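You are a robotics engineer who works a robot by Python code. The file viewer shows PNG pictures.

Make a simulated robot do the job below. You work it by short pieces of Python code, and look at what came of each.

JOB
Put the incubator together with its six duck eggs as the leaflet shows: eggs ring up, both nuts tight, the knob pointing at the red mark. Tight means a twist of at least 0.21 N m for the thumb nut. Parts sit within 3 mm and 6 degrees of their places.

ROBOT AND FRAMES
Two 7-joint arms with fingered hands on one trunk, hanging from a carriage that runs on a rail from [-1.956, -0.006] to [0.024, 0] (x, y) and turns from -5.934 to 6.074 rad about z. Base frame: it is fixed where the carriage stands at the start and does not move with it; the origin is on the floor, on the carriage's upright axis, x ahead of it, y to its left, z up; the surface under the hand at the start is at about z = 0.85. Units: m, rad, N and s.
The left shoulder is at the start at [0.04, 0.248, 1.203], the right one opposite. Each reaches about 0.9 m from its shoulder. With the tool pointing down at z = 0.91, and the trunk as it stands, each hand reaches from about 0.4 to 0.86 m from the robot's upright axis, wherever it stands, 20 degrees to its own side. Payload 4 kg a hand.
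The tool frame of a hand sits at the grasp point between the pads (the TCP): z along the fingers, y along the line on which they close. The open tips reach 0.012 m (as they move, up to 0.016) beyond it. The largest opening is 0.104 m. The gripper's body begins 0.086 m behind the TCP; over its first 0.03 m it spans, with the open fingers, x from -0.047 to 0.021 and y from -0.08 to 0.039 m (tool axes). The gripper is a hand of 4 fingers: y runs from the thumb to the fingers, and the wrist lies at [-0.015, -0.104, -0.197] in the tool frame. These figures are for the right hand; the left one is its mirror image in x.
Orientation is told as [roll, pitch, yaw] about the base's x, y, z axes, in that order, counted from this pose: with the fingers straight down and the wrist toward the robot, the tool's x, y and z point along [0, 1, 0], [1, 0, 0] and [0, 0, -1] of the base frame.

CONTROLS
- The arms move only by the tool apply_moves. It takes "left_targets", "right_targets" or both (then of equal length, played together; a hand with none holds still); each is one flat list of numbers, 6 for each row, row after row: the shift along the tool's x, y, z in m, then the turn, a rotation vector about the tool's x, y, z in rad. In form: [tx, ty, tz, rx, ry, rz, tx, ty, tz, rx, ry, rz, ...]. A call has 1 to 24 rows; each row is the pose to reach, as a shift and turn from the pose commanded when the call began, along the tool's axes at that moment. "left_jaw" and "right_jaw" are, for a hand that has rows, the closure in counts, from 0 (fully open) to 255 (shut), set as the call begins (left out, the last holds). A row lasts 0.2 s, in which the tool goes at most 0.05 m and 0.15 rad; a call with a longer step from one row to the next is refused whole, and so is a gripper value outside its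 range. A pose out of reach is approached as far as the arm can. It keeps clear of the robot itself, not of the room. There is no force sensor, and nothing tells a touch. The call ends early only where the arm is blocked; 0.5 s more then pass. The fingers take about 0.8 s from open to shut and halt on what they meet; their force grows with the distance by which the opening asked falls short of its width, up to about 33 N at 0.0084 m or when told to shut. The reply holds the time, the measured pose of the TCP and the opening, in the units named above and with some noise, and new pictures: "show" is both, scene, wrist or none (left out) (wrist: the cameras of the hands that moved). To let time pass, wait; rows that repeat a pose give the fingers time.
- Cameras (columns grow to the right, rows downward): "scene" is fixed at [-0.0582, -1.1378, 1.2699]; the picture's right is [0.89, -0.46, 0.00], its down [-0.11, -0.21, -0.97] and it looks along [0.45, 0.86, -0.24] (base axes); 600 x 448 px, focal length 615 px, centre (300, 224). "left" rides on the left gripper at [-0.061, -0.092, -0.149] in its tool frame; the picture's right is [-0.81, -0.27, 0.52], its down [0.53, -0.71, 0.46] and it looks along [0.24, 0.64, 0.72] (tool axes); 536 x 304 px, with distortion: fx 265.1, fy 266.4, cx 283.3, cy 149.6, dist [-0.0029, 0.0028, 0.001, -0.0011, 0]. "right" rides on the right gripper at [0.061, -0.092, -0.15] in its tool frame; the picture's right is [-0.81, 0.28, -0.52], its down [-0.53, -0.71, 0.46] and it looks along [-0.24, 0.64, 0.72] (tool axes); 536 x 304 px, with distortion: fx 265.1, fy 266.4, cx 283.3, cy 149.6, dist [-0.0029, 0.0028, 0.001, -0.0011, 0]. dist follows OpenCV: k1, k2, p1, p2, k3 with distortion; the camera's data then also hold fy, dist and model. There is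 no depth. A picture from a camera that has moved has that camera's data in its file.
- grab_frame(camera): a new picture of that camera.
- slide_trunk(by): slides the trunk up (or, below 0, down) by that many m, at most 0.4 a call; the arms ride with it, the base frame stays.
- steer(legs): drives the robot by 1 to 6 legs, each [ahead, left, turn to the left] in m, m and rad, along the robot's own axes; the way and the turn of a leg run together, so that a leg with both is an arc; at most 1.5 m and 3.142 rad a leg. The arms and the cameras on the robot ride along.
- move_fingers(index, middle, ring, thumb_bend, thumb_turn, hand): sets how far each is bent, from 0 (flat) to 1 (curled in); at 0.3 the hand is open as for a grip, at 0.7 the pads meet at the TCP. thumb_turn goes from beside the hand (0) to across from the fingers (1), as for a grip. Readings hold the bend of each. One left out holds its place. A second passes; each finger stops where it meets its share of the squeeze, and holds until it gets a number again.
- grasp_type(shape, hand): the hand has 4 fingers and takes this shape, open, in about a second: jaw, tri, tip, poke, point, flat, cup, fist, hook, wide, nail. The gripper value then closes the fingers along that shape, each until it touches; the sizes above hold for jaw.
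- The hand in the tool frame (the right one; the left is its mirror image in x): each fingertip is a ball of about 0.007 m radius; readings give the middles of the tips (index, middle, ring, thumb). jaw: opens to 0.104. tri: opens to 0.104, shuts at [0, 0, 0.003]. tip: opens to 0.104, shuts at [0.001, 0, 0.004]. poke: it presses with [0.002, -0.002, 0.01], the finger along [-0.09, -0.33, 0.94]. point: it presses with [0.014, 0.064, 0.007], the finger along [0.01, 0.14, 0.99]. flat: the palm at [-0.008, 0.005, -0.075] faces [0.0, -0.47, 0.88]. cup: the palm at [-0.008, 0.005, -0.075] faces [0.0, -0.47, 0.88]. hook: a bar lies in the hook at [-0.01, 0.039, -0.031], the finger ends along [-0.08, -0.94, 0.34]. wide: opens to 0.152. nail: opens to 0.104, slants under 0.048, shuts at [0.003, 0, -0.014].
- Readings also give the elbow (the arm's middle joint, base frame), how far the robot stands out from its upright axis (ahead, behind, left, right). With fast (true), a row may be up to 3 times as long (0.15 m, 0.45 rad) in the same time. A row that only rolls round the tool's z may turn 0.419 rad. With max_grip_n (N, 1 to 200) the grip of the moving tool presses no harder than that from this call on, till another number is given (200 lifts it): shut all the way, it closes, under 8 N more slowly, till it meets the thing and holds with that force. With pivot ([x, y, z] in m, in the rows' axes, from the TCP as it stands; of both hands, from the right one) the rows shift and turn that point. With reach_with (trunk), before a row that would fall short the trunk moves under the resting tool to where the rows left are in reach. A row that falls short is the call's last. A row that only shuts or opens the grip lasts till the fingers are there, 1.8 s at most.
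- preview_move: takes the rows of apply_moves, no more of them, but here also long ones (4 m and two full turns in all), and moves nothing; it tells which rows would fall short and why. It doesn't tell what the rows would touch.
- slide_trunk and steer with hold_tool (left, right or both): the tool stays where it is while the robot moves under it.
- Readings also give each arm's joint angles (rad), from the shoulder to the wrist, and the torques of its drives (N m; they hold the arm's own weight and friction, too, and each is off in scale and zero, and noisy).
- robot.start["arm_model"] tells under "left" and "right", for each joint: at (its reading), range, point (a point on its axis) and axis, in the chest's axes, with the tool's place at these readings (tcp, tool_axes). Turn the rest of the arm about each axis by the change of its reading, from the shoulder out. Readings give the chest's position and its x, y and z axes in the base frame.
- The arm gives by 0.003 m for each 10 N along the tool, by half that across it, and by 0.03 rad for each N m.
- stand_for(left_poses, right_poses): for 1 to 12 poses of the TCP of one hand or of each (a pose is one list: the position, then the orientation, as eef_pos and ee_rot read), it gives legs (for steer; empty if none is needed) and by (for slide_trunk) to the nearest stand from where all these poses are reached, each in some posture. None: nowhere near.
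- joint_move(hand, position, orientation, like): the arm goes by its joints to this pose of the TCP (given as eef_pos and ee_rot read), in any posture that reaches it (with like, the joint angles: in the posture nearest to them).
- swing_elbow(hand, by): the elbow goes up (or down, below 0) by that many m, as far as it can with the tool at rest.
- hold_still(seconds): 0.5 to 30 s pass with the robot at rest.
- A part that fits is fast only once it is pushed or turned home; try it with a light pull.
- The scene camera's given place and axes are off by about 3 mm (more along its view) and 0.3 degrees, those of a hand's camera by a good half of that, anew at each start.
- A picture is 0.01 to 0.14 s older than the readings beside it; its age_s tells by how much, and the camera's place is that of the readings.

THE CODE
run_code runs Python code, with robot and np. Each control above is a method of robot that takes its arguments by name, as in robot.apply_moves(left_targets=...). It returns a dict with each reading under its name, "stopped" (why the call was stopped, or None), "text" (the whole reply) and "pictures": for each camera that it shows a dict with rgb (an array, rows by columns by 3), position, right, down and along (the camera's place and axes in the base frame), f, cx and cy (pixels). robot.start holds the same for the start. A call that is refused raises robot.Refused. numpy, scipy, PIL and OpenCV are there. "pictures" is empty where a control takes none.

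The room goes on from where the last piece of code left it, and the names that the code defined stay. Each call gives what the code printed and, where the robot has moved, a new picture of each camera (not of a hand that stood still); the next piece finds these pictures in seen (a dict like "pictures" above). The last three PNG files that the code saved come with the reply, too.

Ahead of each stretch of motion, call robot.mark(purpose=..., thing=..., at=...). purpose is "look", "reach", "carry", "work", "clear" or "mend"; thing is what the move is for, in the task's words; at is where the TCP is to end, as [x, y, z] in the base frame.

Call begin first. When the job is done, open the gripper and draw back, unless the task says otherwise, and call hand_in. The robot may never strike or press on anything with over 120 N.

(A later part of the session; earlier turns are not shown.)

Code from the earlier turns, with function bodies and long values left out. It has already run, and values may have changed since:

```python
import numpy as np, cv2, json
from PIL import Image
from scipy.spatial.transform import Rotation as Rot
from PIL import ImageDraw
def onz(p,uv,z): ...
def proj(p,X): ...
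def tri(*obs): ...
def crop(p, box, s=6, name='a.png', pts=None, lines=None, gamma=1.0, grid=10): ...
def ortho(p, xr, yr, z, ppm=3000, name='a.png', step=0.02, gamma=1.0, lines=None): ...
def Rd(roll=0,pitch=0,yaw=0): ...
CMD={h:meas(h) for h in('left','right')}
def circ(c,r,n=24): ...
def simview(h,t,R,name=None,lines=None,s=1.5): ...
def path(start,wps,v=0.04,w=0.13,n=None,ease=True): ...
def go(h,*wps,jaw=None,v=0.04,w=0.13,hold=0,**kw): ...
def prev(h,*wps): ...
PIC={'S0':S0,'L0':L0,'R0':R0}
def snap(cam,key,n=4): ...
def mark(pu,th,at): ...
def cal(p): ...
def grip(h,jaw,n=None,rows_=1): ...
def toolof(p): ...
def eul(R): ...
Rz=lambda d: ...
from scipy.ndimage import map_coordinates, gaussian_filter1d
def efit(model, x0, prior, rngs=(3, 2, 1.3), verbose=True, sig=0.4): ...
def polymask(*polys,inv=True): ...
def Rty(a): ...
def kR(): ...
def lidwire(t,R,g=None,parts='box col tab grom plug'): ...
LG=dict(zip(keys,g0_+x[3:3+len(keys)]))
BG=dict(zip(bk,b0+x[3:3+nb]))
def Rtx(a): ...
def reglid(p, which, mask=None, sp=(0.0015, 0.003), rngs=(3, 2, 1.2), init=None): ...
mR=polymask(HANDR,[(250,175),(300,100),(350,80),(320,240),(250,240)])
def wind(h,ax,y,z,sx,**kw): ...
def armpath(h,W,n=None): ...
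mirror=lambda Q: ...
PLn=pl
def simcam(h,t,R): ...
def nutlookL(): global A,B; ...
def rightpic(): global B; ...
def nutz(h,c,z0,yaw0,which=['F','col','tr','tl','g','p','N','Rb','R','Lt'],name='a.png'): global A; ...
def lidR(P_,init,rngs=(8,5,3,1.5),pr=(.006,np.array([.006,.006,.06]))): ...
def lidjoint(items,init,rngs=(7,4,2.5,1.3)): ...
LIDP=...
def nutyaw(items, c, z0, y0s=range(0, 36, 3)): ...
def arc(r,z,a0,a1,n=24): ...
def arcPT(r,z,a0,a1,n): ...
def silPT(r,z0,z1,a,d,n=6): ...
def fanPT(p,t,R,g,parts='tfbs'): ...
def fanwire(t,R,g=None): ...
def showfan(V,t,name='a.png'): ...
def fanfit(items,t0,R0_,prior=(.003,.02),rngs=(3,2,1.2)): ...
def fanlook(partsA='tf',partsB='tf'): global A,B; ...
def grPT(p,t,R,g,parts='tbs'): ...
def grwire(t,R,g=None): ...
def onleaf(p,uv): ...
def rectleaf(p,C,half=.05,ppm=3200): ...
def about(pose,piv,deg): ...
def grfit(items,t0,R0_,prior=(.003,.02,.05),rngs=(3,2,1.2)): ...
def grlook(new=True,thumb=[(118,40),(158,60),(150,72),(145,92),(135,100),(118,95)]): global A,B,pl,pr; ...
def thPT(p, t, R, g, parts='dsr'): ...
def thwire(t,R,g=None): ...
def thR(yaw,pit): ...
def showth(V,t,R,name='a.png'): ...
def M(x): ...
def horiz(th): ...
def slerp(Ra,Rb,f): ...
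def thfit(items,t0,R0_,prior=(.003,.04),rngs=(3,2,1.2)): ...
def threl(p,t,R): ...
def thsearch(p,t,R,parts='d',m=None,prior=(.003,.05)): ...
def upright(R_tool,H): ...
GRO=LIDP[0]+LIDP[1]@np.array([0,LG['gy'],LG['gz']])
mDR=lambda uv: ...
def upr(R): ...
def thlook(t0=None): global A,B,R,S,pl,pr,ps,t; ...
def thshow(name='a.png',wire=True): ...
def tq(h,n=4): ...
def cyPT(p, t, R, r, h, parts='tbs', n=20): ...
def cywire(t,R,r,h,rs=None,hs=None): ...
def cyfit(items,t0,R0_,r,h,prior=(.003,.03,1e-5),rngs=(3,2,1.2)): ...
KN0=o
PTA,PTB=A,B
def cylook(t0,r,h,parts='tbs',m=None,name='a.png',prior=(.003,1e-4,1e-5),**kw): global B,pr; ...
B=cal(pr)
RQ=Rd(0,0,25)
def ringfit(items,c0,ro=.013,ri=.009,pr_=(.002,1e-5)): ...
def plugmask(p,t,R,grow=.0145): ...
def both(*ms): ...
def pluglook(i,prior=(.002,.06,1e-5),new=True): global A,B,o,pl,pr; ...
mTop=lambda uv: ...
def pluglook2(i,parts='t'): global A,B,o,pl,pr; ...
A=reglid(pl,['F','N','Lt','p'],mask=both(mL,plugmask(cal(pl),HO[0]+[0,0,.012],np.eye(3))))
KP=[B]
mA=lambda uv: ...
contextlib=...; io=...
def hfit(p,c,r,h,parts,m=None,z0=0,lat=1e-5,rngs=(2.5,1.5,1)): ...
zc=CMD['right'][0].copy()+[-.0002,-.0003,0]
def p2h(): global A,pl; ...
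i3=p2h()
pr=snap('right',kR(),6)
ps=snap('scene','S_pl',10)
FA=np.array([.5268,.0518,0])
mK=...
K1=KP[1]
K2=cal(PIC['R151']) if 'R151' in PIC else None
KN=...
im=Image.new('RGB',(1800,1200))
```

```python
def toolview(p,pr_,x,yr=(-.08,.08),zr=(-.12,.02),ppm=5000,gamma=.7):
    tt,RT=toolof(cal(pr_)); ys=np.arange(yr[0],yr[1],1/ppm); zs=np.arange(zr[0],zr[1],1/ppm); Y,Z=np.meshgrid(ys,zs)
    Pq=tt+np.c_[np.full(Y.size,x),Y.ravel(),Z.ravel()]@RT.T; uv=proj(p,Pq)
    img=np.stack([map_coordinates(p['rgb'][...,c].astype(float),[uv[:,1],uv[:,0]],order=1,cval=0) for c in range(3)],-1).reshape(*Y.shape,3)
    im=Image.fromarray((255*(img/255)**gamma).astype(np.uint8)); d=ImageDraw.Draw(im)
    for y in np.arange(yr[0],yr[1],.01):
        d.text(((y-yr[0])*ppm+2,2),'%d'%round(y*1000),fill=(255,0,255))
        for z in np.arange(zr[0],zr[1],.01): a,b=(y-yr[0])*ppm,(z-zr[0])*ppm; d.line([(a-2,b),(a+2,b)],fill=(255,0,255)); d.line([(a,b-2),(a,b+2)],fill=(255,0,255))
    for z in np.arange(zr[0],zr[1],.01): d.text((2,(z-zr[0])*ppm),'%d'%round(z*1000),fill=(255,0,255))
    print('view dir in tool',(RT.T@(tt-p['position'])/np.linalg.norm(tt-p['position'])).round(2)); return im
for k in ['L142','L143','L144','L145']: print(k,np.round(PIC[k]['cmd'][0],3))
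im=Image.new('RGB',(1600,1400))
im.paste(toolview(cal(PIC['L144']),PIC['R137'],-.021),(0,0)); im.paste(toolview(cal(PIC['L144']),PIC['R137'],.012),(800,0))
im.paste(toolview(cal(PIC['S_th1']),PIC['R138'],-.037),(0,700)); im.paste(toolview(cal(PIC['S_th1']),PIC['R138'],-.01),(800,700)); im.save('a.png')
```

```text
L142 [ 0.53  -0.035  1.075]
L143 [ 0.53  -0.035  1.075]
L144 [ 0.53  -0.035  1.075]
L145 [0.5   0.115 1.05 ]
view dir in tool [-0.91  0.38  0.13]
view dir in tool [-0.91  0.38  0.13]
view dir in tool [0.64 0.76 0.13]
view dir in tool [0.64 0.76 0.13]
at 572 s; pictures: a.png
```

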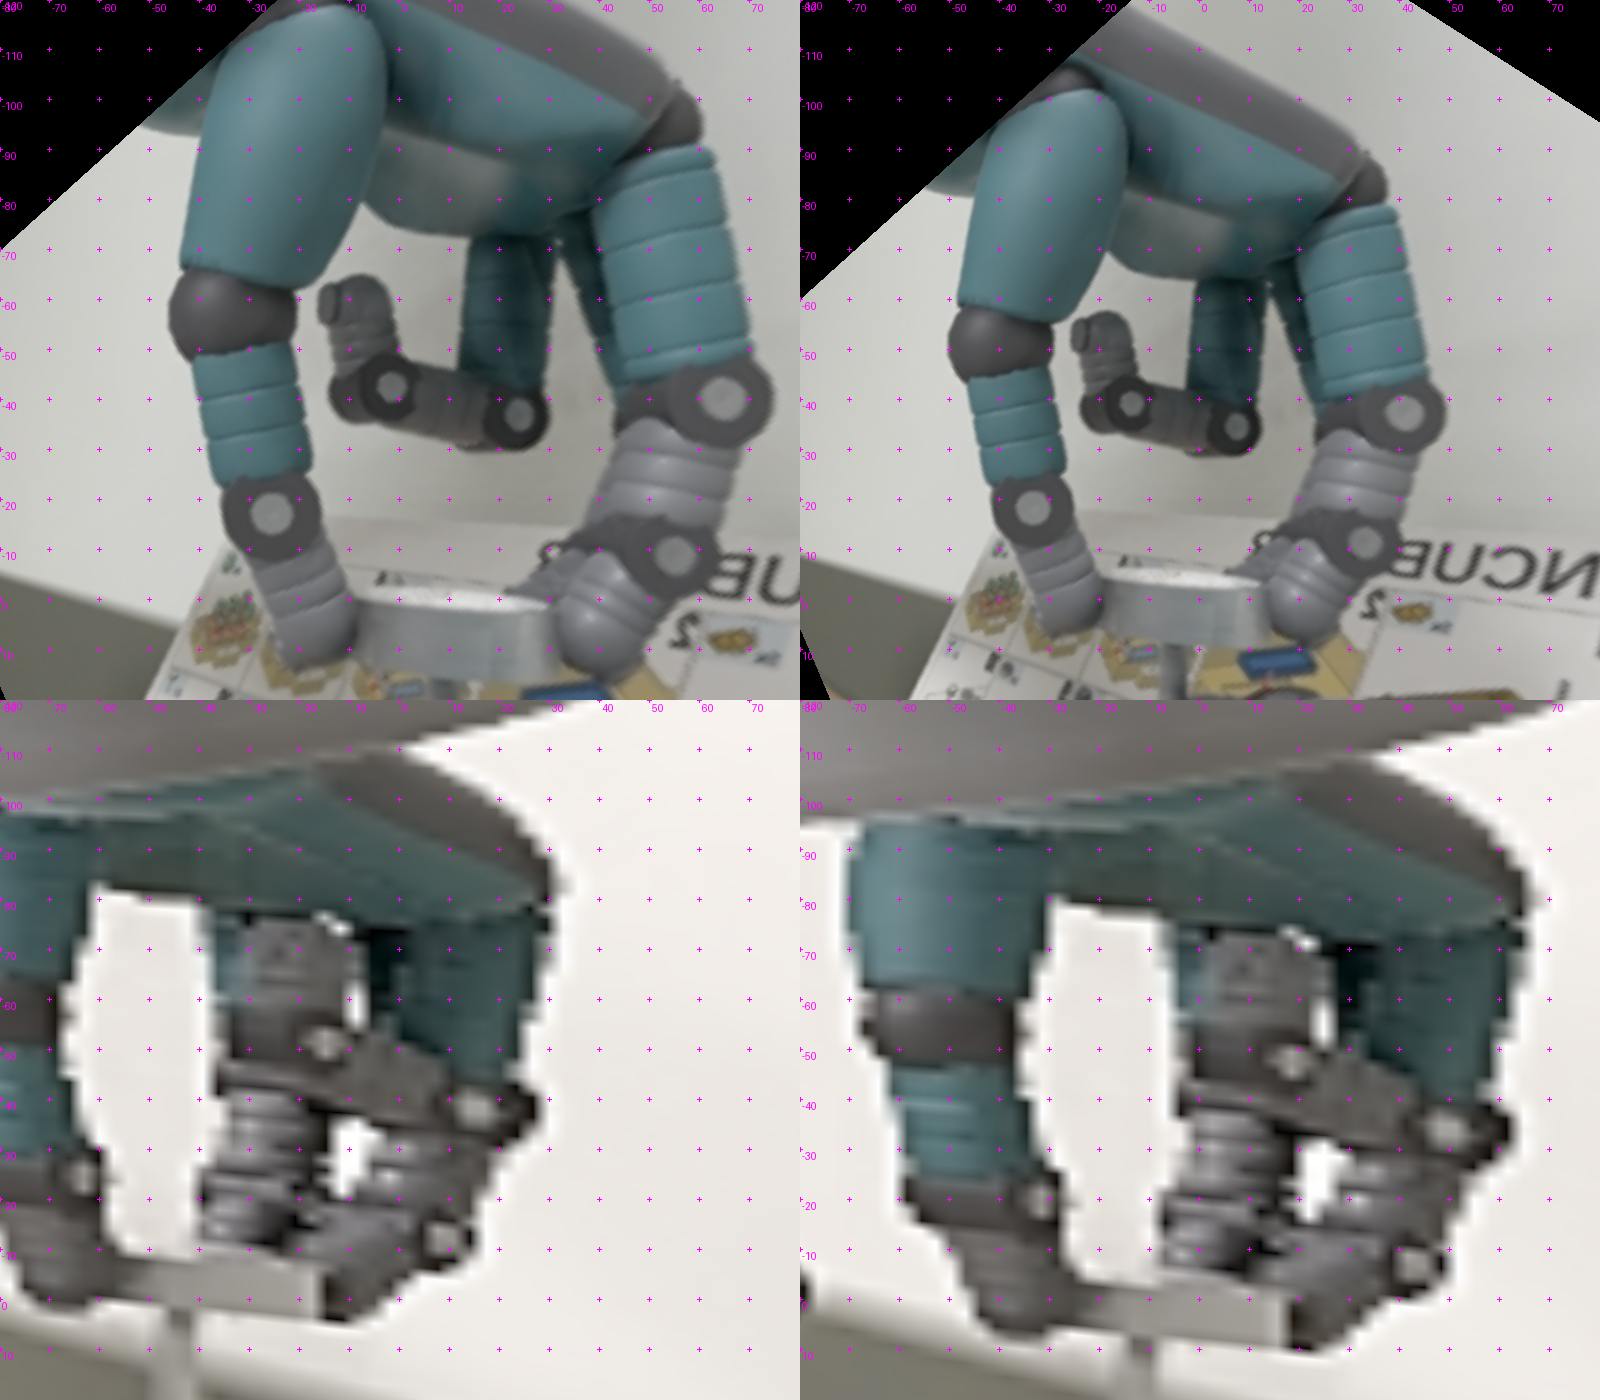

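```python
with contextlib.redirect_stdout(io.StringIO()):
    V1=PTA; V2=reglid(PIC['R141'],['F','R','p'],mask=both(mR,plugmask(cal(PIC['R141']),GRO,np.eye(3),.02))); V3=A; V4=reglid(PIC['R135'],['F','R','g','p'],mask=lambda uv:(uv[:,0]<250))
im=Image.new('RGB',(1920,1280))
for i,p in enumerate([V1,V2,V3,V4,cal(ps)]):
    u=proj(p,np.array([.418,.045,.892])); w=32 if i!=2 else 20
    if i==4: w=16
    im.paste(crop(p,(u[0]-w,u[1]-w,u[0]+w,u[1]+w),320/w,None,grid=5,gamma=1.5 if i in(1,) else 1),((i%3)*640,(i//3)*640))
im.save('a.png')
```

```text
at 572 s; pictures: a.png
```

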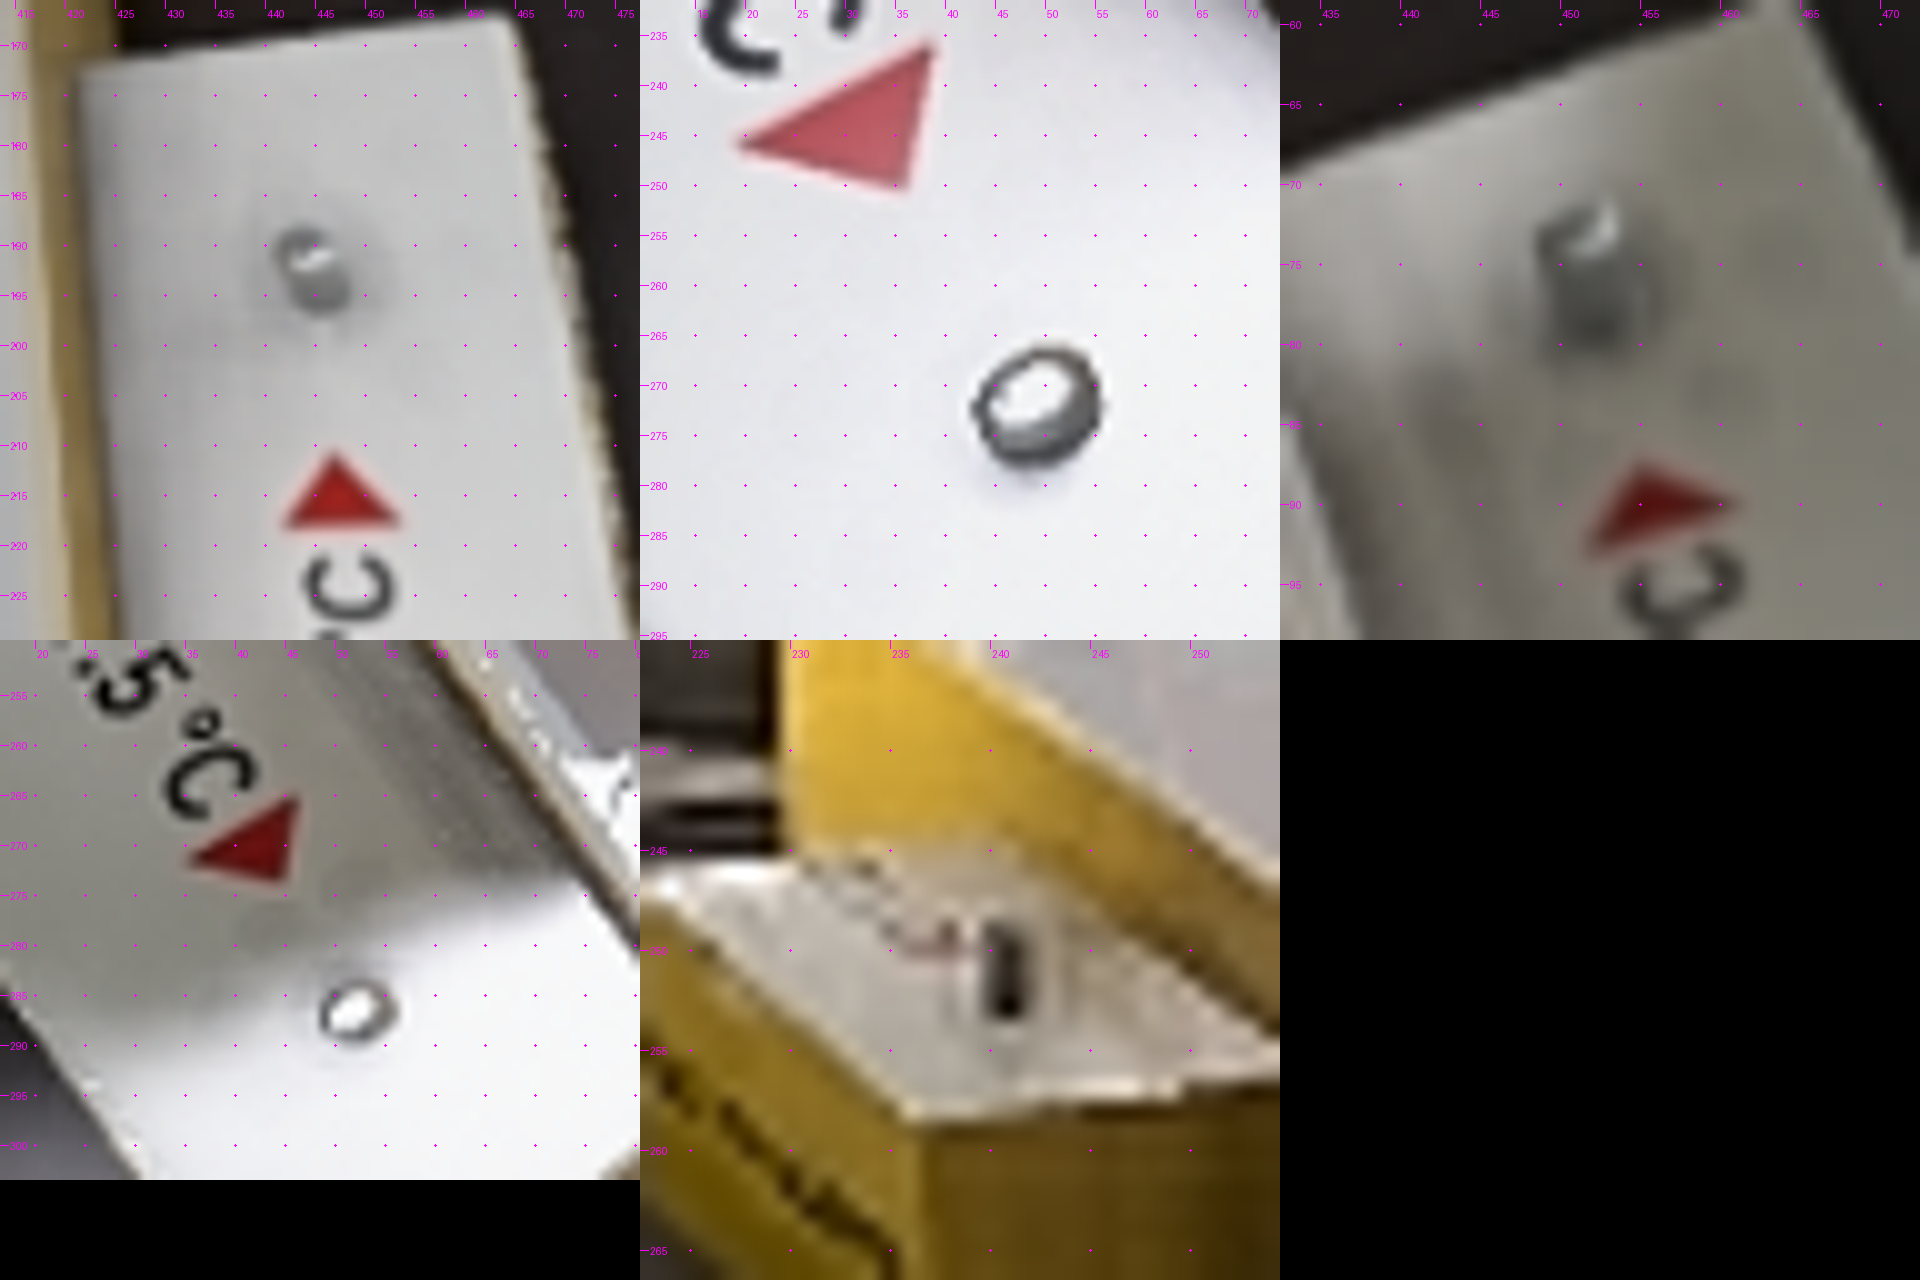

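```python
tipm,e=tri((V1,(446.9,210.4)),(V2,(36.1,250.9)),(V3,(455.2,87.4)),(V4,(44.8,273.9))); print('mark tip',tipm,e)
b1,e=tri((V1,(441.5,218.5)),(V2,(39.0,235.2)),(V3,(451.3,93.2)),(V4,(46.5,264.7))); print(b1,e)
b2,e=tri((V1,(453.9,218.1)),(V2,(18.5,246.0)),(V3,(461.6,90.0)),(V4,(34.9,271.5))); print(b2,e)
ZP=np.mean([tipm[2],b1[2],b2[2]])
st,e=tri((V1,(443.9,190.5)),(V2,(49.2,271.3)),(V3,(451.2,73.0)),(V4,(52.3,286.3)),(cal(ps),(240.7,249.0))); print('shaft top',st,e)
sb=onz(V1,(445.6,194.4),ZP); print('shaft foot',sb,onz(V3,(452.4,79.0),ZP))
d=(b1+b2)/2-tipm; print('mark axis',np.degrees(np.arctan2(d[1],d[0])),'shaft->mark',np.degrees(np.arctan2(*(((b1+b2+tipm)/3-st)[[1,0]]))),np.linalg.norm((tipm-st)[:2]))
print('in lid frame',LIDP[1].T@(st-LIDP[0]),LIDP[1].T@(tipm-LIDP[0]), BG)
im=ortho(V1,(.385,.455),(.0,.10),ZP,9000,'a.png',.01,lines=lidwire(*LIDP))
def handcaps(op=0):
    o=op
    C=[[(13,28,-82,10),(12,40+o*.5,-37,9.5),(10.5,29+o*.85,-10,8.5),(9,17+o,4,7.5)],[(-8,30,-85,10),(-9,41+o*.5,-37,9.5),(-9,29+o*.85,-10,8.5),(-9,17+o,4,7.5)],
       [(-30,25,-80,9.5),(-29.5,23,-37,9.5),(-27,-2,-43,8.5),(-25,-7,-58,7.5)],[(5,-25,-100,17),(1,-37-o*.5,-52,11),(0,-30-o*.85,-18,9.5),(0,-19-o,3,8)],[(-35,25,-84,12),(-35,-10,-90,12),(-30,-45,-110,15)]]
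    return [np.concatenate([np.linspace(a,b,8) for a,b in zip(c,c[1:])])/1000 for c in C]
def clear(t,R,op=0):
    out=[]
    for c in handcaps(op):
        w=(t+c[:,:3]@R.T-LIDP[0])@LIDP[1]; dx=-LG['a']-.001-w[:,0]; dz=w[:,2]-LG['H']
        d=np.where(dz>0,np.hypot(np.maximum(dx,0),dz),dx)-c[:,3]; out.append(d.min())
    low=min(((t+c[:,:3]@R.T)[:,2]-c[:,3]).min() for c in handcaps(op))-ZP
    return (np.array(out)*1000).round(0),round(low*1000,1)
print((Rd(0,0,100)@Rty(15))[:,2])
for th in (0,10,15,20,25):
    for yaw in (88,95,100,105,110):
        R_=Rd(0,0,yaw)@Rty(-th); R_=R_ if R_[0,2]>=0 else Rd(0,0,yaw)@Rty(th)
        t_=np.array([st[0],st[1],ZP+.0195-.007])-R_[:,2]*.0037
        print(th,yaw,clear(t_,R_),clear(t_,R_,6)[0])
```

```text
mark tip [0.4198 0.056  0.8885] [[0.1, 0.0], [-0.2, -0.2], [0.2, -0.1], [0.4, -0.1]]
[0.4258 0.0641 0.8887] [[0.0, -0.3], [0.2, -0.1], [0.5, -0.0], [0.4, -0.4]]
[0.415  0.0646 0.8888] [[0.1, -0.2], [0.0, -0.2], [0.3, -0.0], [0.4, -0.2]]
shaft top [0.418  0.0384 0.8981] [[0.3, -0.1], [-0.5, -0.5], [0.4, -0.3], [-0.1, -0.1], [0.4, 0.1]]
shaft foot [0.4182 0.0381 0.8887] [0.4188 0.0396 0.8887]
mark axis 85.66348685074841 shaft->mark 84.63062298498261 0.017684593748320144
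in lid frame [-0.1084 -0.0178 -0.0077] [-0.1073 -0.0001 -0.0173] {'a': np.float64(0.08496629280865974), 'b': np.float64(0.12497733395208172), 'w': 0.0038, 'z': 0.9052, 'ty': 0.14, 'sr': np.float64(0.0039576252959876166), 'sz': np.float64(0.977)}
[-0.2549 -0.0449 -0.9659]
0 88 (array([ 24.,   4., -17.,  12.,  16.]), np.float64(4.7)) [ 24.   4. -17.  12.  16.]
0 95 (array([ 26.,   8., -14.,   8.,  16.]), np.float64(4.7)) [ 27.   9. -14.   7.  16.]
0 100 (array([ 27.,  10., -13.,   4.,  16.]), np.float64(4.7)) [ 28.  11. -13.   4.  16.]
0 105 (array([ 28.,  11., -13.,   1.,  16.]), np.float64(4.7)) [ 30.  13. -13.   0.  16.]
0 110 (array([ 30.,  13., -12.,  -2.,  16.]), np.float64(4.7)) [ 32.  15. -12.  -3.  16.]
10 88 (array([24.,  6., -9., 14., 21.]), np.float64(3.1)) [24.  6. -9. 14. 21.]
10 95 (array([26.,  8., -6., 12., 21.]), np.float64(3.1)) [26.  9. -6. 11. 21.]
10 100 (array([27., 10., -5., 10., 22.]), np.float64(3.1)) [28. 11. -5.  9. 22.]
10 105 (array([28., 11., -4.,  7., 22.]), np.float64(3.1)) [30. 13. -4.  6. 22.]
10 110 (array([29., 13., -4.,  5., 23.]), np.float64(3.1)) [32. 15. -4.  3. 23.]
15 88 (array([23.,  6., -5., 14., 24.]), np.float64(2.4)) [24.  6. -5. 14. 24.]
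15 95 (array([25.,  8., -2., 12., 25.]), np.float64(2.4)) [26.  9. -2. 11. 25.]
15 100 (array([27., 10., -0., 10., 26.]), np.float64(2.4)) [28. 11. -0.  9. 26.]
15 105 (array([28., 11., -0.,  9., 27.]), np.float64(2.4)) [30. 13. -0.  7. 27.]
15 110 (array([29., 13.,  0.,  7., 28.]), np.float64(2.4)) [31. 15.  0.  5. 28.]
20 88 (array([23.,  6., -1., 14., 28.]), np.float64(1.6)) [23.  6. -1. 14. 28.]
20 95 (array([25.,  8.,  2., 12., 29.]), np.float64(1.6)) [26.  9.  2. 11. 29.]
20 100 (array([27., 10.,  4., 10., 30.]), np.float64(1.6)) [28. 11.  4.  9. 30.]
20 105 (array([28., 12.,  4.,  9., 32.]), np.float64(1.6)) [30. 13.  4.  7. 32.]
20 110 (array([29., 13.,  4.,  7., 32.]), np.float64(1.6)) [31. 16.  4.  5. 32.]
25 88 (array([23.,  7.,  3., 14., 32.]), np.float64(0.9)) [23.  7.  3. 14. 32.]
25 95 (array([25.,  9.,  6., 12., 34.]), np.float64(0.9)) [26.  9.  6. 11. 34.]
25 100 (array([26., 10.,  8., 10., 36.]), np.float64(0.9)) [28. 12.  8.  9. 36.]
25 105 (array([27., 12.,  9.,  9., 36.]), np.float64(0.9)) [29. 14.  9.  7. 36.]
25 110 (array([29., 14.,  9.,  7., 35.]), np.float64(0.9)) [31. 16.  9.  5. 35.]
at 572 s; pictures: a.png
```

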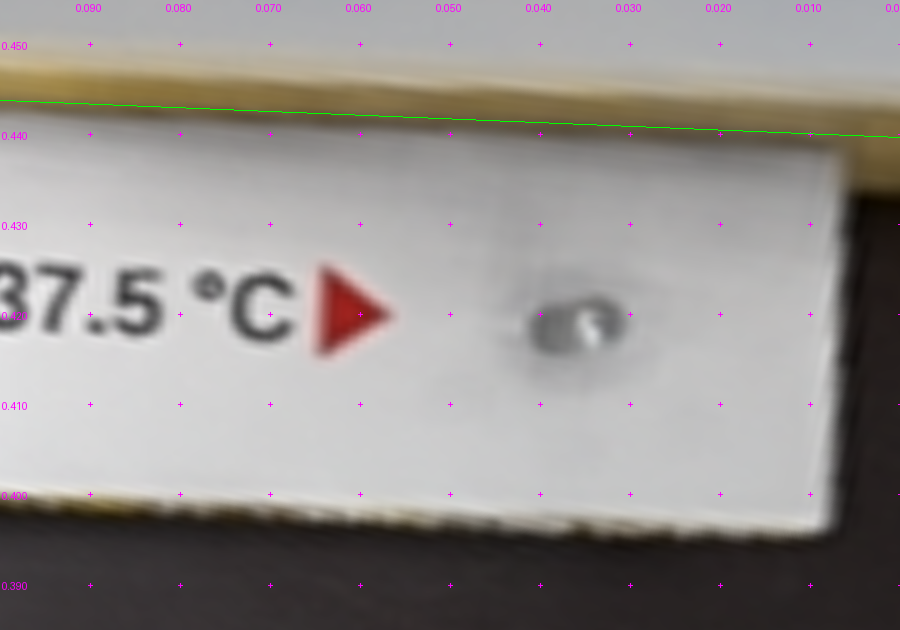

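```python
SH=np.array([.4181,.0383,ZP]); KR,KH=.0143,.0195; K0=np.array([.4537,-.4012,.8668])
RKp=Rd(0,0,102)@Rty(-22); assert RKp[0,2]>0
RKg=Rz(-114.5)@RKp; print(eul(RKp),eul(RKg),RKg[:,2])
GP=np.array([.0002,-.0006,.0037])
tg=K0-[0,0,.006]-RKg@GP; tp=SH+[0,0,KH-.006]-RKp@GP; print(tg,tp,clear(tp,RKp),clear(tp,RKp,6))
c0=CMD['right'][0]
W1=[(c0+[0,0,.035],RQ),((.475,.10,1.05),RQ),((.45,-.08,1.045),slerp(RQ,RKg,.35)),((.45,-.33,.96),RKg),(tg+[-.0015,0,.055],RKg),(tg+[-.0015,0,.032],RKg)]
W2=[(tg,RKg),(tg+[0,0,.04],RKg),((.425,-.25,.95),Rz(35)@RKg),((.395,-.10,.96),Rz(80)@RKg),(tp+[-.008,-.01,.05],RKp),(tp+[0,0,.02],RKp),(tp,RKp)]
for p,el,wr,q,e in armpath('right',W1+W2)[::2]: print(p.round(3),el.round(3),wr.round(3),np.round(q,2),round(e,4))
prev('right',*(W1+W2))
P_=path((tg,RKg),W2[1:])
for p,R_ in P_: print(p.round(3),clear(p,R_)[0].min(),end=' | ')
WIRE=lidwire(*LIDP)+cywire(SH+[0,0,KH+.015],np.eye(3),KR,KH)+cywire(SH+[0,0,.01],np.eye(3),.003,.01)+[[tipm,b1,b2,tipm]]
simview('right',tp+[0,0,.015],RKp,'a.png',s=3)
```

```text
[ 180.   22. -168.] [180.   22.   77.5] [-0.0811 -0.3657 -0.9272]
[ 0.4545 -0.4002  0.8643] [0.4168 0.0386 0.9057] (array([27., 11.,  6., 10., 34.]), np.float64(2.4)) (array([28., 12.,  6.,  8., 34.]), np.float64(2.4))
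[0.488 0.133 0.996] [ 0.364 -0.273  1.241] [0.4   0.075 1.193] [ 1.69  0.17 -1.72  1.74  1.04 -1.19  1.29] 0.0
[0.473 0.089 1.05 ] [ 0.353 -0.317  1.27 ] [0.384 0.034 1.247] [ 1.78  0.31 -1.65  1.89  1.14 -1.26  1.27] 0.0
[0.463 0.011 1.048] [ 0.334 -0.373  1.276] [ 0.368 -0.023  1.247] [ 1.81  0.49 -1.68  2.07  1.13 -1.35  1.32] 0.0
[ 0.452 -0.067  1.045] [ 0.303 -0.427  1.277] [ 0.353 -0.08   1.246] [ 1.85  0.68 -1.72  2.22  1.13 -1.42  1.33] 0.0
[ 0.45  -0.142  1.024] [ 0.272 -0.47   1.267] [ 0.35  -0.128  1.224] [ 1.85  0.84 -1.8   2.3   1.06 -1.48  1.34] 0.0
[ 0.45  -0.216  0.999] [ 0.237 -0.504  1.252] [ 0.352 -0.175  1.195] [ 1.84  0.99 -1.89  2.35  0.95 -1.52  1.33] 0.0
[ 0.45  -0.291  0.973] [ 0.2   -0.531  1.235] [ 0.357 -0.223  1.165] [ 1.82  1.14 -1.97  2.34  0.83 -1.55  1.3 ] 0.0
[ 0.451 -0.362  0.941] [ 0.155 -0.553  1.218] [ 0.362 -0.281  1.13 ] [ 1.79  1.3  -2.05  2.3   0.7  -1.47  1.23] 0.0
[ 0.454 -0.4    0.885] [ 0.141 -0.558  1.203] [ 0.365 -0.319  1.073] [ 1.7   1.34 -2.13  2.22  0.56 -1.32  1.24] 0.0
[ 0.452 -0.385  0.909] [ 0.135 -0.56   1.207] [ 0.358 -0.31   1.097] [ 1.74  1.36 -2.1   2.27  0.59 -1.34  1.17] 0.0
[ 0.439 -0.323  0.928] [ 0.144 -0.557  1.212] [ 0.33  -0.273  1.116] [ 1.76  1.33 -2.09  2.4   0.59 -1.3   1.06] 0.0
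[ 0.427 -0.26   0.947] [ 0.163 -0.55   1.22 ] [ 0.308 -0.24   1.136] [ 1.79  1.27 -2.07  2.49  0.62 -1.24  0.96] 0.0
[ 0.417 -0.209  0.953] [ 0.192 -0.533  1.253] [ 0.306 -0.218  1.142] [ 1.99  1.14 -2.24  2.49  0.69 -1.08  0.89] 0.0054
[ 0.407 -0.16   0.956] [ 0.219 -0.504  1.301] [ 0.304 -0.199  1.146] [ 2.17  0.97 -2.41  2.49  0.71 -0.85  0.87] 0.006
[ 0.397 -0.111  0.959] [ 0.24  -0.477  1.325] [ 0.3   -0.179  1.148] [ 2.21  0.85 -2.42  2.49  0.69 -0.69  0.82] 0.0012
[ 0.4   -0.058  0.959] [ 0.268 -0.437  1.344] [ 0.32  -0.149  1.147] [ 2.2   0.68 -2.39  2.4   0.74 -0.49  0.7 ] 0.0
[ 0.405 -0.003  0.957] [ 0.291 -0.374  1.373] [ 0.352 -0.111  1.145] [ 2.23  0.46 -2.41  2.26  0.82 -0.23  0.59] 0.0
[0.417 0.039 0.925] [ 0.32  -0.324  1.357] [ 0.38  -0.076  1.114] [ 2.14  0.3  -2.41  2.1   0.79 -0.1   0.55] 0.0
right hand would fall short: row 10 (row 10: joint 4 at its end (1 is at the shoulder); short by 0.111 m and 0.576 rad; another posture of the arm reaches the last pose; with reach_with the robot looks for a place from which the rows are in reach)
right fingertips at the last pose, as now bent (base frame): [[0.404, 0.066, 0.899], [0.42, 0.069, 0.906], [0.42, 0.032, 0.967], [0.424, 0.009, 0.903]]
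[ 0.455 -0.4    0.884] -86.0 | [ 0.452 -0.385  0.909] -81.0 | [ 0.445 -0.354  0.918] -72.0 | [ 0.439 -0.322  0.928] -60.0 | [ 0.433 -0.291  0.938] -48.0 | [ 0.427 -0.259  0.947] -36.0 | [ 0.422 -0.233  0.951] -26.0 | [ 0.417 -0.209  0.953] -18.0 | [ 0.412 -0.184  0.954] -10.0 | [ 0.407 -0.16   0.956] -3.0 | [ 0.402 -0.135  0.958] 5.0 | [ 0.397 -0.111  0.959] 13.0 | [ 0.397 -0.085  0.959] 17.0 | [ 0.4   -0.058  0.959] 17.0 | [ 0.402 -0.03   0.958] 17.0 | [ 0.405 -0.003  0.957] 18.0 | [0.408 0.024 0.956] 18.0 | [0.417 0.039 0.925] 9.0 | [0.417 0.039 0.906] 6.0 |
at 572 s; pictures: scene, a.png
```

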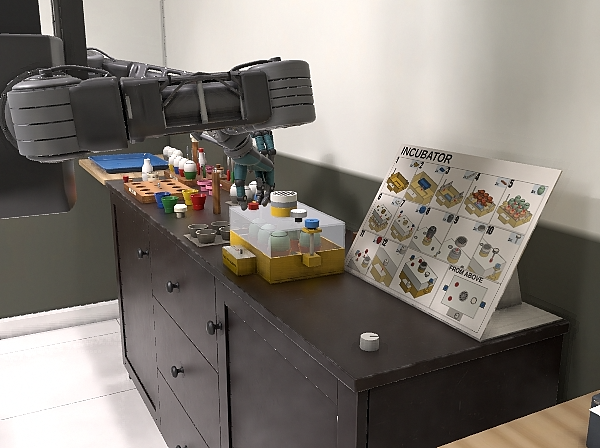

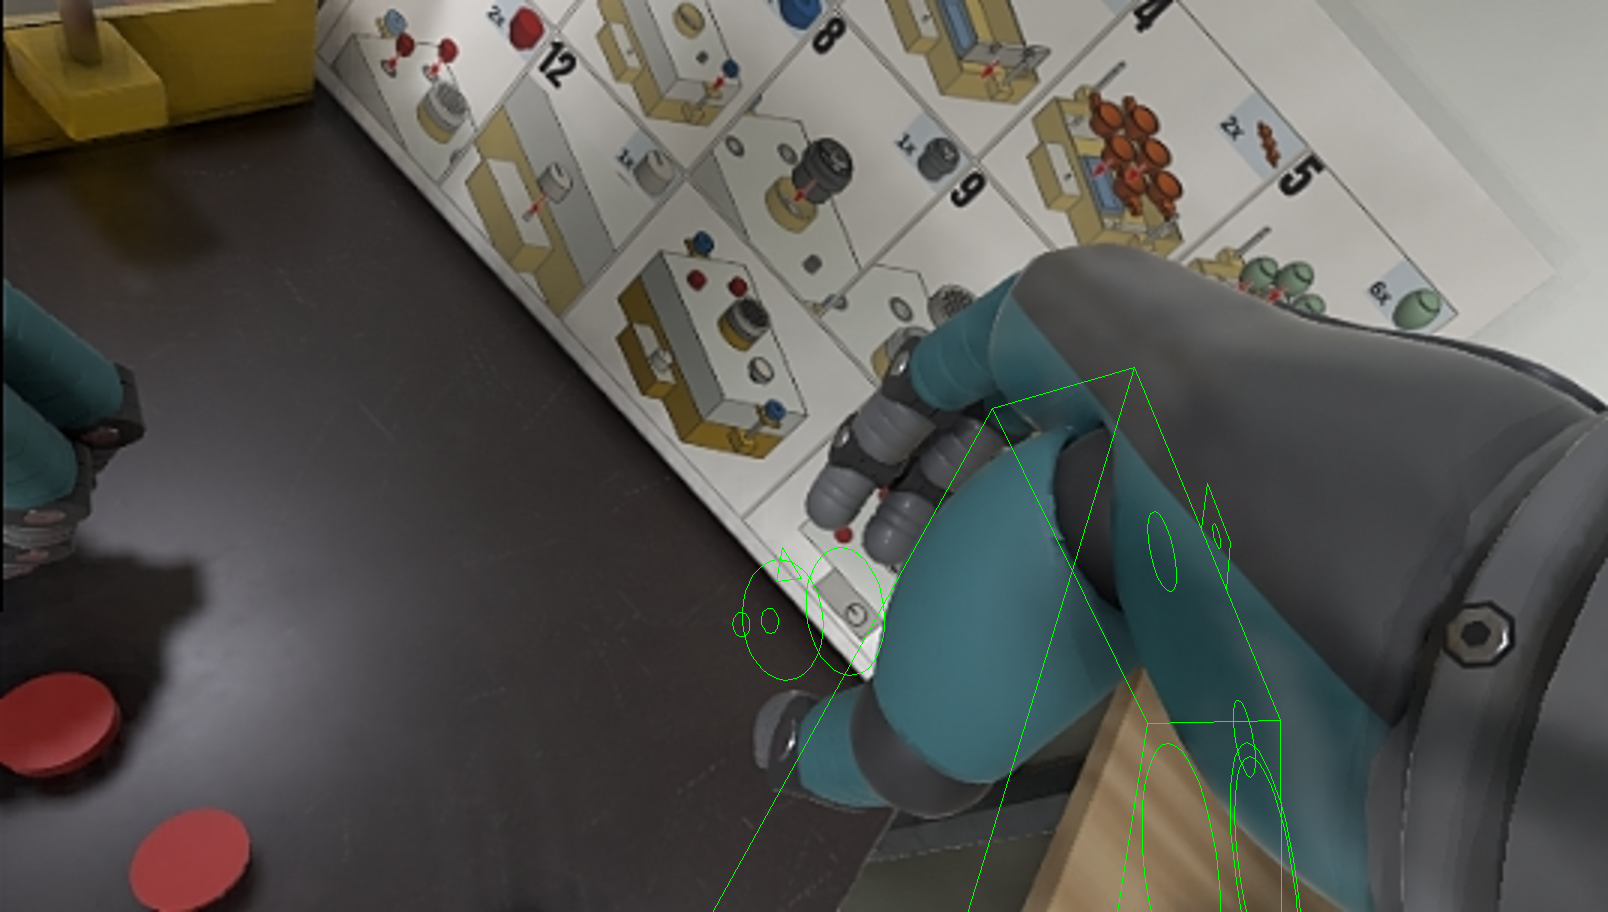

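```python
RU=Rd(0,0,-5)
W1=[(c0+[0,0,.035],RQ),((.48,.10,1.05),RQ),((.47,-.08,1.045),Rd(0,0,12)),((.46,-.25,.99),slerp(RU,RKg,.3)),((.455,-.375,.94),RKg),(tg+[-.0015,0,.05],RKg),(tg+[-.0015,0,.032],RKg)]
W2=[(tg,RKg),(tg+[0,0,.035],RKg),((.475,-.30,.945),Rz(22)@RKg),((.48,-.17,1.0),Rz(58)@RKg),((.445,-.05,1.005),Rz(92)@RKg),(tp+[-.004,-.008,.08],RKp),(tp+[0,0,.05],RKp),(tp+[0,0,.03],RKp),(tp,RKp)]
for p,el,wr,q,e in armpath('right',W1+W2)[::2]: print(p.round(3),el.round(3),wr.round(3),np.round(q,2),round(e,4))
prev('right',*(W1+W2))
for p,R_ in path((tg,RKg),W2[1:]): print(p.round(3),clear(p,R_)[0].min(),end=' | ')
```

```text
[0.488 0.133 0.996] [ 0.364 -0.273  1.242] [0.4   0.075 1.193] [ 1.69  0.17 -1.72  1.74  1.04 -1.19  1.29] 0.0
[0.479 0.087 1.05 ] [ 0.353 -0.32   1.268] [0.39  0.03  1.247] [ 1.77  0.32 -1.65  1.88  1.14 -1.25  1.26] 0.0
[0.475 0.007 1.047] [ 0.329 -0.388  1.267] [ 0.38  -0.04   1.245] [ 1.79  0.54 -1.67  2.06  1.12 -1.28  1.31] 0.0
[ 0.47  -0.073  1.045] [ 0.289 -0.453  1.261] [ 0.372 -0.11   1.242] [ 1.8   0.77 -1.69  2.21  1.1  -1.3   1.31] 0.0
[ 0.466 -0.149  1.023] [ 0.249 -0.495  1.249] [ 0.364 -0.162  1.221] [ 1.79  0.95 -1.76  2.3   1.03 -1.35  1.34] 0.0
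[ 0.461 -0.225  0.998] [ 0.205 -0.528  1.234] [ 0.359 -0.213  1.197] [ 1.78  1.13 -1.82  2.34  0.94 -1.39  1.35] 0.0
[ 0.458 -0.3    0.97 ] [ 0.171 -0.547  1.221] [ 0.361 -0.254  1.166] [ 1.75  1.25 -1.89  2.33  0.83 -1.43  1.27] 0.0
[ 0.455 -0.374  0.94 ] [ 0.146 -0.557  1.21 ] [ 0.366 -0.293  1.129] [ 1.72  1.33 -1.97  2.29  0.68 -1.45  1.18] 0.0
[ 0.454 -0.4    0.872] [ 0.143 -0.557  1.196] [ 0.365 -0.319  1.06 ] [ 1.6   1.34 -2.06  2.2   0.53 -1.31  1.25] 0.0
[ 0.461 -0.369  0.914] [ 0.145 -0.557  1.204] [ 0.363 -0.299  1.102] [ 1.67  1.33 -2.01  2.27  0.6  -1.33  1.13] 0.0
[ 0.475 -0.301  0.945] [ 0.174 -0.545  1.215] [ 0.362 -0.259  1.133] [ 1.72  1.24 -1.97  2.31  0.67 -1.28  0.99] 0.0
[ 0.477 -0.247  0.967] [ 0.189 -0.538  1.225] [ 0.357 -0.235  1.156] [ 1.76  1.18 -1.94  2.34  0.74 -1.18  0.82] 0.0
[ 0.479 -0.193  0.99 ] [ 0.209 -0.526  1.236] [ 0.36  -0.212  1.179] [ 1.8   1.11 -1.91  2.33  0.86 -1.06  0.64] 0.0
[ 0.471 -0.14   1.001] [ 0.229 -0.512  1.245] [ 0.361 -0.189  1.19 ] [ 1.82  1.03 -1.89  2.32  0.97 -0.94  0.45] 0.0
[ 0.456 -0.088  1.003] [ 0.251 -0.493  1.252] [ 0.362 -0.163  1.192] [ 1.82  0.94 -1.88  2.3   1.08 -0.83  0.26] 0.0
[ 0.439 -0.035  1.001] [ 0.277 -0.467  1.256] [ 0.368 -0.132  1.19 ] [ 1.81  0.83 -1.87  2.25  1.22 -0.72  0.02] 0.0
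[0.418 0.018 0.989] [ 0.306 -0.432  1.253] [ 0.374 -0.094  1.177] [ 1.77  0.69 -1.86  2.18  1.38 -0.64 -0.25] 0.0
[0.417 0.039 0.926] [ 0.324 -0.408  1.219] [ 0.38  -0.076  1.114] [ 1.65  0.6  -1.92  2.1   1.25 -0.56 -0.27] 0.0
every row is in reach
right fingertips at the last pose, as now bent (base frame): [[0.404, 0.066, 0.899], [0.42, 0.069, 0.906], [0.42, 0.032, 0.967], [0.424, 0.009, 0.903]]
[ 0.455 -0.4    0.884] -86.0 | [ 0.458 -0.381  0.908] -87.0 | [ 0.465 -0.348  0.923] -91.0 | [ 0.472 -0.316  0.938] -89.0 | [ 0.476 -0.287  0.951] -83.0 | [ 0.477 -0.261  0.962] -73.0 | [ 0.478 -0.235  0.973] -3.0 | [ 0.479 -0.209  0.984] 8.0 | [ 0.479 -0.183  0.994] 19.0 | [ 0.476 -0.157  1.001] 25.0 | [ 0.469 -0.132  1.002] 26.0 | [ 0.462 -0.107  1.003] 27.0 | [ 0.454 -0.082  1.004] 28.0 | [ 0.447 -0.056  1.005] 29.0 | [ 0.437 -0.031  1.   ] 25.0 | [ 0.427 -0.005  0.994] 24.0 | [0.417 0.021 0.988] 22.0 | [0.416 0.037 0.963] 11.0 | [0.417 0.039 0.925] 9.0 | [0.417 0.039 0.906] 6.0 |
at 572 s; pictures: scene
```

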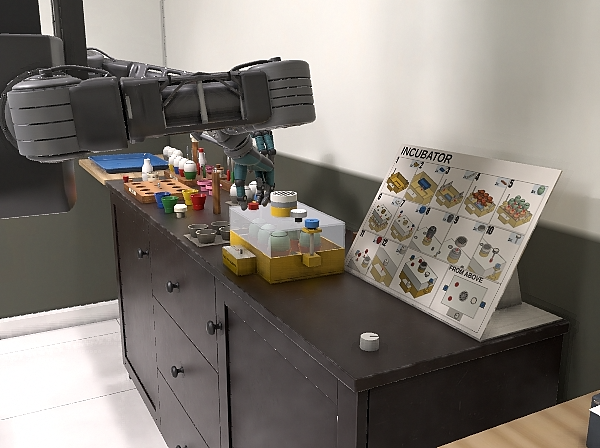

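```python
go('right',*W1[:2],quiet=True)
mark('reach','knob',tg)
go('right',*W1[2:],hold=2)
mK2=polymask([(250,228),(292,222),(294,200),(304,175),(340,150),(400,150),(400,304),(250,304)])
o=cylook(K0,KR,KH,m=mK2)
def kline(p,c,R=np.eye(3),r0=.004,r1=.0125):
    an=np.radians(np.arange(-180,180,.5)); rr=np.linspace(r0,r1,12)
    Pq=c+np.stack([np.outer(np.cos(an),rr),np.outer(np.sin(an),rr),np.zeros((len(an),len(rr)))],-1)@R.T; uv=proj(p,Pq.reshape(-1,3))
    g=map_coordinates(p['rgb'].mean(2),[uv[:,1],uv[:,0]],order=1,mode='nearest').reshape(len(an),len(rr)).mean(1)
    d=np.maximum(np.median(g)-g,0); j=d.argmax(); k=(np.abs((an-an[j]+np.pi)%(2*np.pi)-np.pi)<.4)&(d>d.max()*.3)
    return np.degrees(np.arctan2((d[k]*np.sin(an[k])).sum(),(d[k]*np.cos(an[k])).sum())).round(1)
print('line',kline(B,o[0])); tt,RT=toolof(B); print('move tool by',((o[0]-[0,0,.006]-RT@GP)-tt)*1000,eul(RT))
```

```text
right t=577.2 pos [ 0.4518 -0.4004  0.8977] rpy [-22.1   0.2 -12.4] err mm [-1.2 -0.2  1.4] deg [-0.1  0.2  0.1] w 0.0423 q [1.66, 1.36, -2.05, 2.22, 0.58, -1.34, 1.2]
n [(68, 68, 0.18)]
sd [0.0004 0.0007 0.0009 0.0001 0.0001 0.     0.    ]
part [ 0.4538 -0.4019  0.8653] tool [ 0.4554 -0.4012  0.8947] cmd [ 0.453  -0.4002  0.8963] in hand [10.1 -1.4 27.6]
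line -29.2
move tool by [ -0.8162   0.3218 -31.9027] [-179.7   22.1   77.6]
at 577 s; pictures: scene, right, a.png
```

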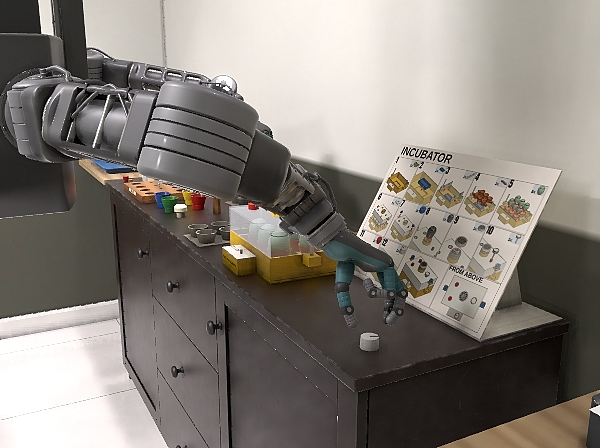

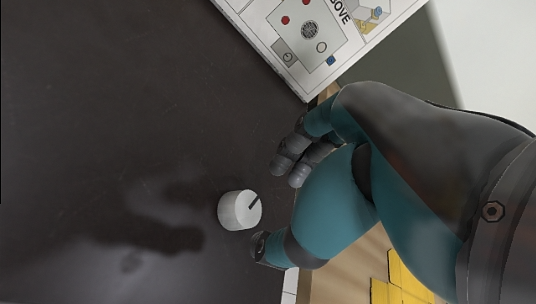

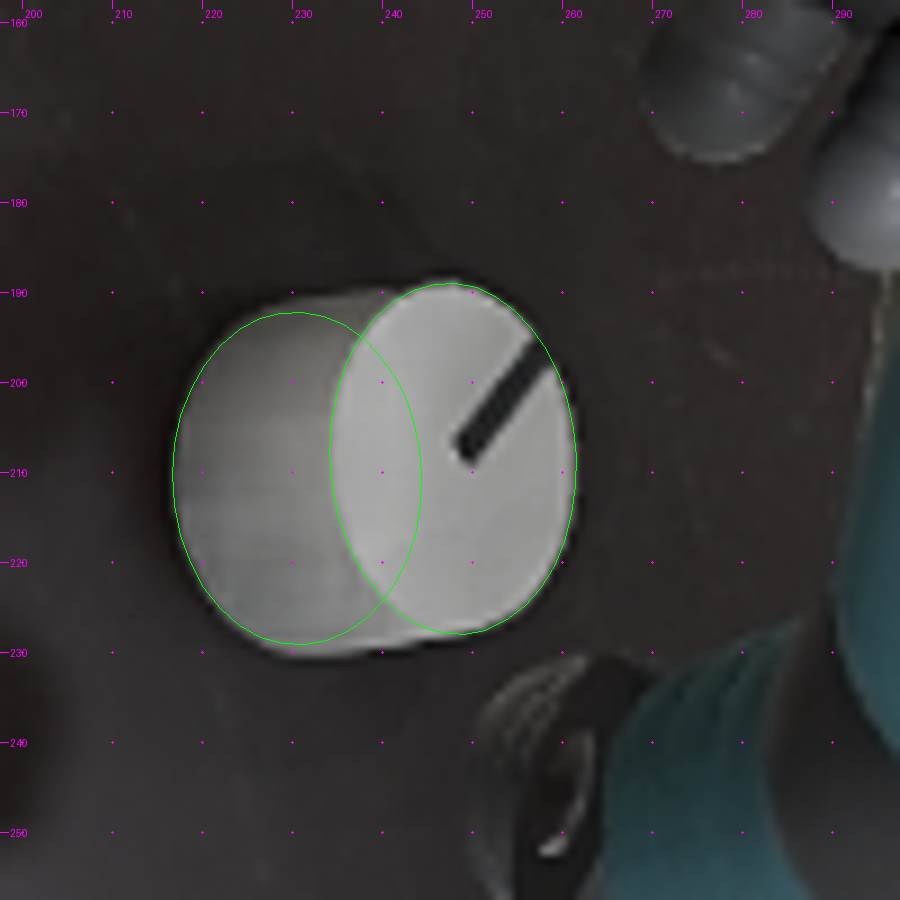

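```python
KB=[B]
go('right',((.4521,-.4001,.8650),RKg),v=.01,hold=2)
pr=snap('right',kR(),6); B=cal(pr); KB.append(B); ps=snap('scene','S_kn',8)
def knPT(p,t,R,g,parts='tbs',n=20):
    rt,rb,h=g; v=R.T@(np.array(p['position'])-t); a=np.arctan2(v[1],v[0]); d=np.hypot(v[0],v[1]); b=np.arccos(min(rt/d,1)); L=[]
    if 't' in parts: L+=[arcPT(rt,0,a-b*.92,a+b*.92,n)]
    if 't' in parts or 'f' in parts: L+=[arcPT(rt,0,a+b*1.12,a+2*np.pi-b*1.12,n)]
    if 'b' in parts: L+=[arcPT(rb,-h,a-b*.92,a+b*.92,n)]
    if 's' in parts:
        b2=np.arccos(np.clip((rt-(rb-rt)/h*v[2])/d,-1,1))
        for s in (1,-1):
            f=np.linspace(.1,.9,7); r_=rt+(rb-rt)*f; c,s_=np.cos(a+s*b2),np.sin(a+s*b2); T=np.array([(rb-rt)*c,(rb-rt)*s_,-h]); L+=[(np.c_[r_*c,r_*s_,-h*f],np.tile(T/np.linalg.norm(T),(7,1)))]
    return t+np.concatenate([l[0] for l in L])@R.T,np.concatenate([l[1] for l in L])@R.T
def knwire(t,R,g=None):
    rt,rb,h=g or KG; return [[t+R@np.array(q) for q in l] for l in [circ((0,0,0),rt,36),circ((0,0,-h),rb,36),[(0,0,0),(rt,0,0)],circ((0,0,-h),.003,12)]]
def knfit(items,t0,R0_,g=None,prior=(.003,.03,1e-5),rngs=(2.5,1.5,1.1)):
    g=np.array(g or KG); K=[]
    for p,parts,m in items:
        P_,T_=knPT(p,t0,R0_,g,parts); K.append(np.ones(len(P_),bool) if m is None else m(proj(p,P_)))
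    def M(x):
        R=R0_@Rot.from_rotvec(np.r_[x[3:5],0]).as_matrix(); o=[]
        for (p,parts,m),k in zip(items,K):
            P_,T_=knPT(p,t0+x[:3],R,g+x[5:],parts); o.append((p,P_[k],T_[k]))
        return o
    x=efit(M,np.zeros(8),np.r_[np.ones(3)*prior[0],np.ones(2)*prior[1],np.ones(3)*prior[2]],rngs)
    return t0+x[:3],R0_@Rot.from_rotvec(np.r_[x[3:5],0]).as_matrix(),tuple(g+x[5:])
KG=(.014,.015,.019)
for it in ([(KB[0],'tbs',mK2),(cal(ps),'tb',None)],[(KB[0],'tbs',mK2),(K1,'tbs',mK)],[(KB[0],'tbs',mK2),(cal(PLn),'tbs',None),(K1,'tbs',mK)],[(KB[0],'tbs',mK2)]):
    q=knfit(it,o[0],Rz(-29),prior=(.003,1e-4,.001)); print(q[0],np.round(q[2],5))
q=knfit([(B,'tbs',mK2)],o[0],Rz(-29),prior=(.003,1e-4,1e-5)); tt,RT=toolof(B); print(q[0],'off',((q[0]-[0,0,.006]-RT@GP)-tt)*1000)
crop(B,(225,150,325,250),9,'a.png',lines=knwire(*q[:2]),grid=10,gamma=.8); u=proj(cal(ps),q[0]); crop(ps,(u[0]-35,u[1]-35,u[0]+35,u[1]+25),14,'b.png',grid=0,gamma=.7)
```

```text
right t=578.6 pos [ 0.4513 -0.3986  0.8652] rpy [-22.1   0.1 -12.4] err mm [-0.8  1.5  0.2] deg [-0.1  0.1  0.1] w 0.0424 q [1.59, 1.32, -2.07, 2.19, 0.51, -1.31, 1.27]
n [(74, 74, 0.08), (60, 60, 0.39)]
sd [0.0001 0.0002 0.0002 0.0001 0.0001 0.0001 0.0002 0.0004]
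[ 0.4536 -0.4017  0.8655] [0.0141 0.0152 0.0182]
n [(74, 74, 0.08), (61, 62, 0.09)]
sd [0.0002 0.0003 0.0004 0.0001 0.0001 0.0001 0.0002 0.0003]
[ 0.453  -0.4004  0.867 ] [0.014  0.015  0.0181]
n [(74, 74, 0.07), (61, 74, 0.09), (57, 62, 0.32)]
sd [0.0002 0.0003 0.0004 0.0001 0.0001 0.0001 0.0002 0.0003]
[ 0.4544 -0.4032  0.8638] [0.0143 0.0153 0.0184]
n [(74, 74, 0.08)]
sd [0.0009 0.0018 0.002  0.0001 0.0001 0.0002 0.0003 0.0005]
[ 0.4538 -0.4021  0.8651] [0.0142 0.0152 0.0183]
n [(59, 61, 0.3)]
sd [0.0005 0.0009 0.0009 0.0001 0.0001 0.     0.     0.    ]
[ 0.4533 -0.4021  0.8651] off [ 0.6946 -1.3105 -0.5995]
at 579 s; pictures: scene, right, a.png, b.png
```

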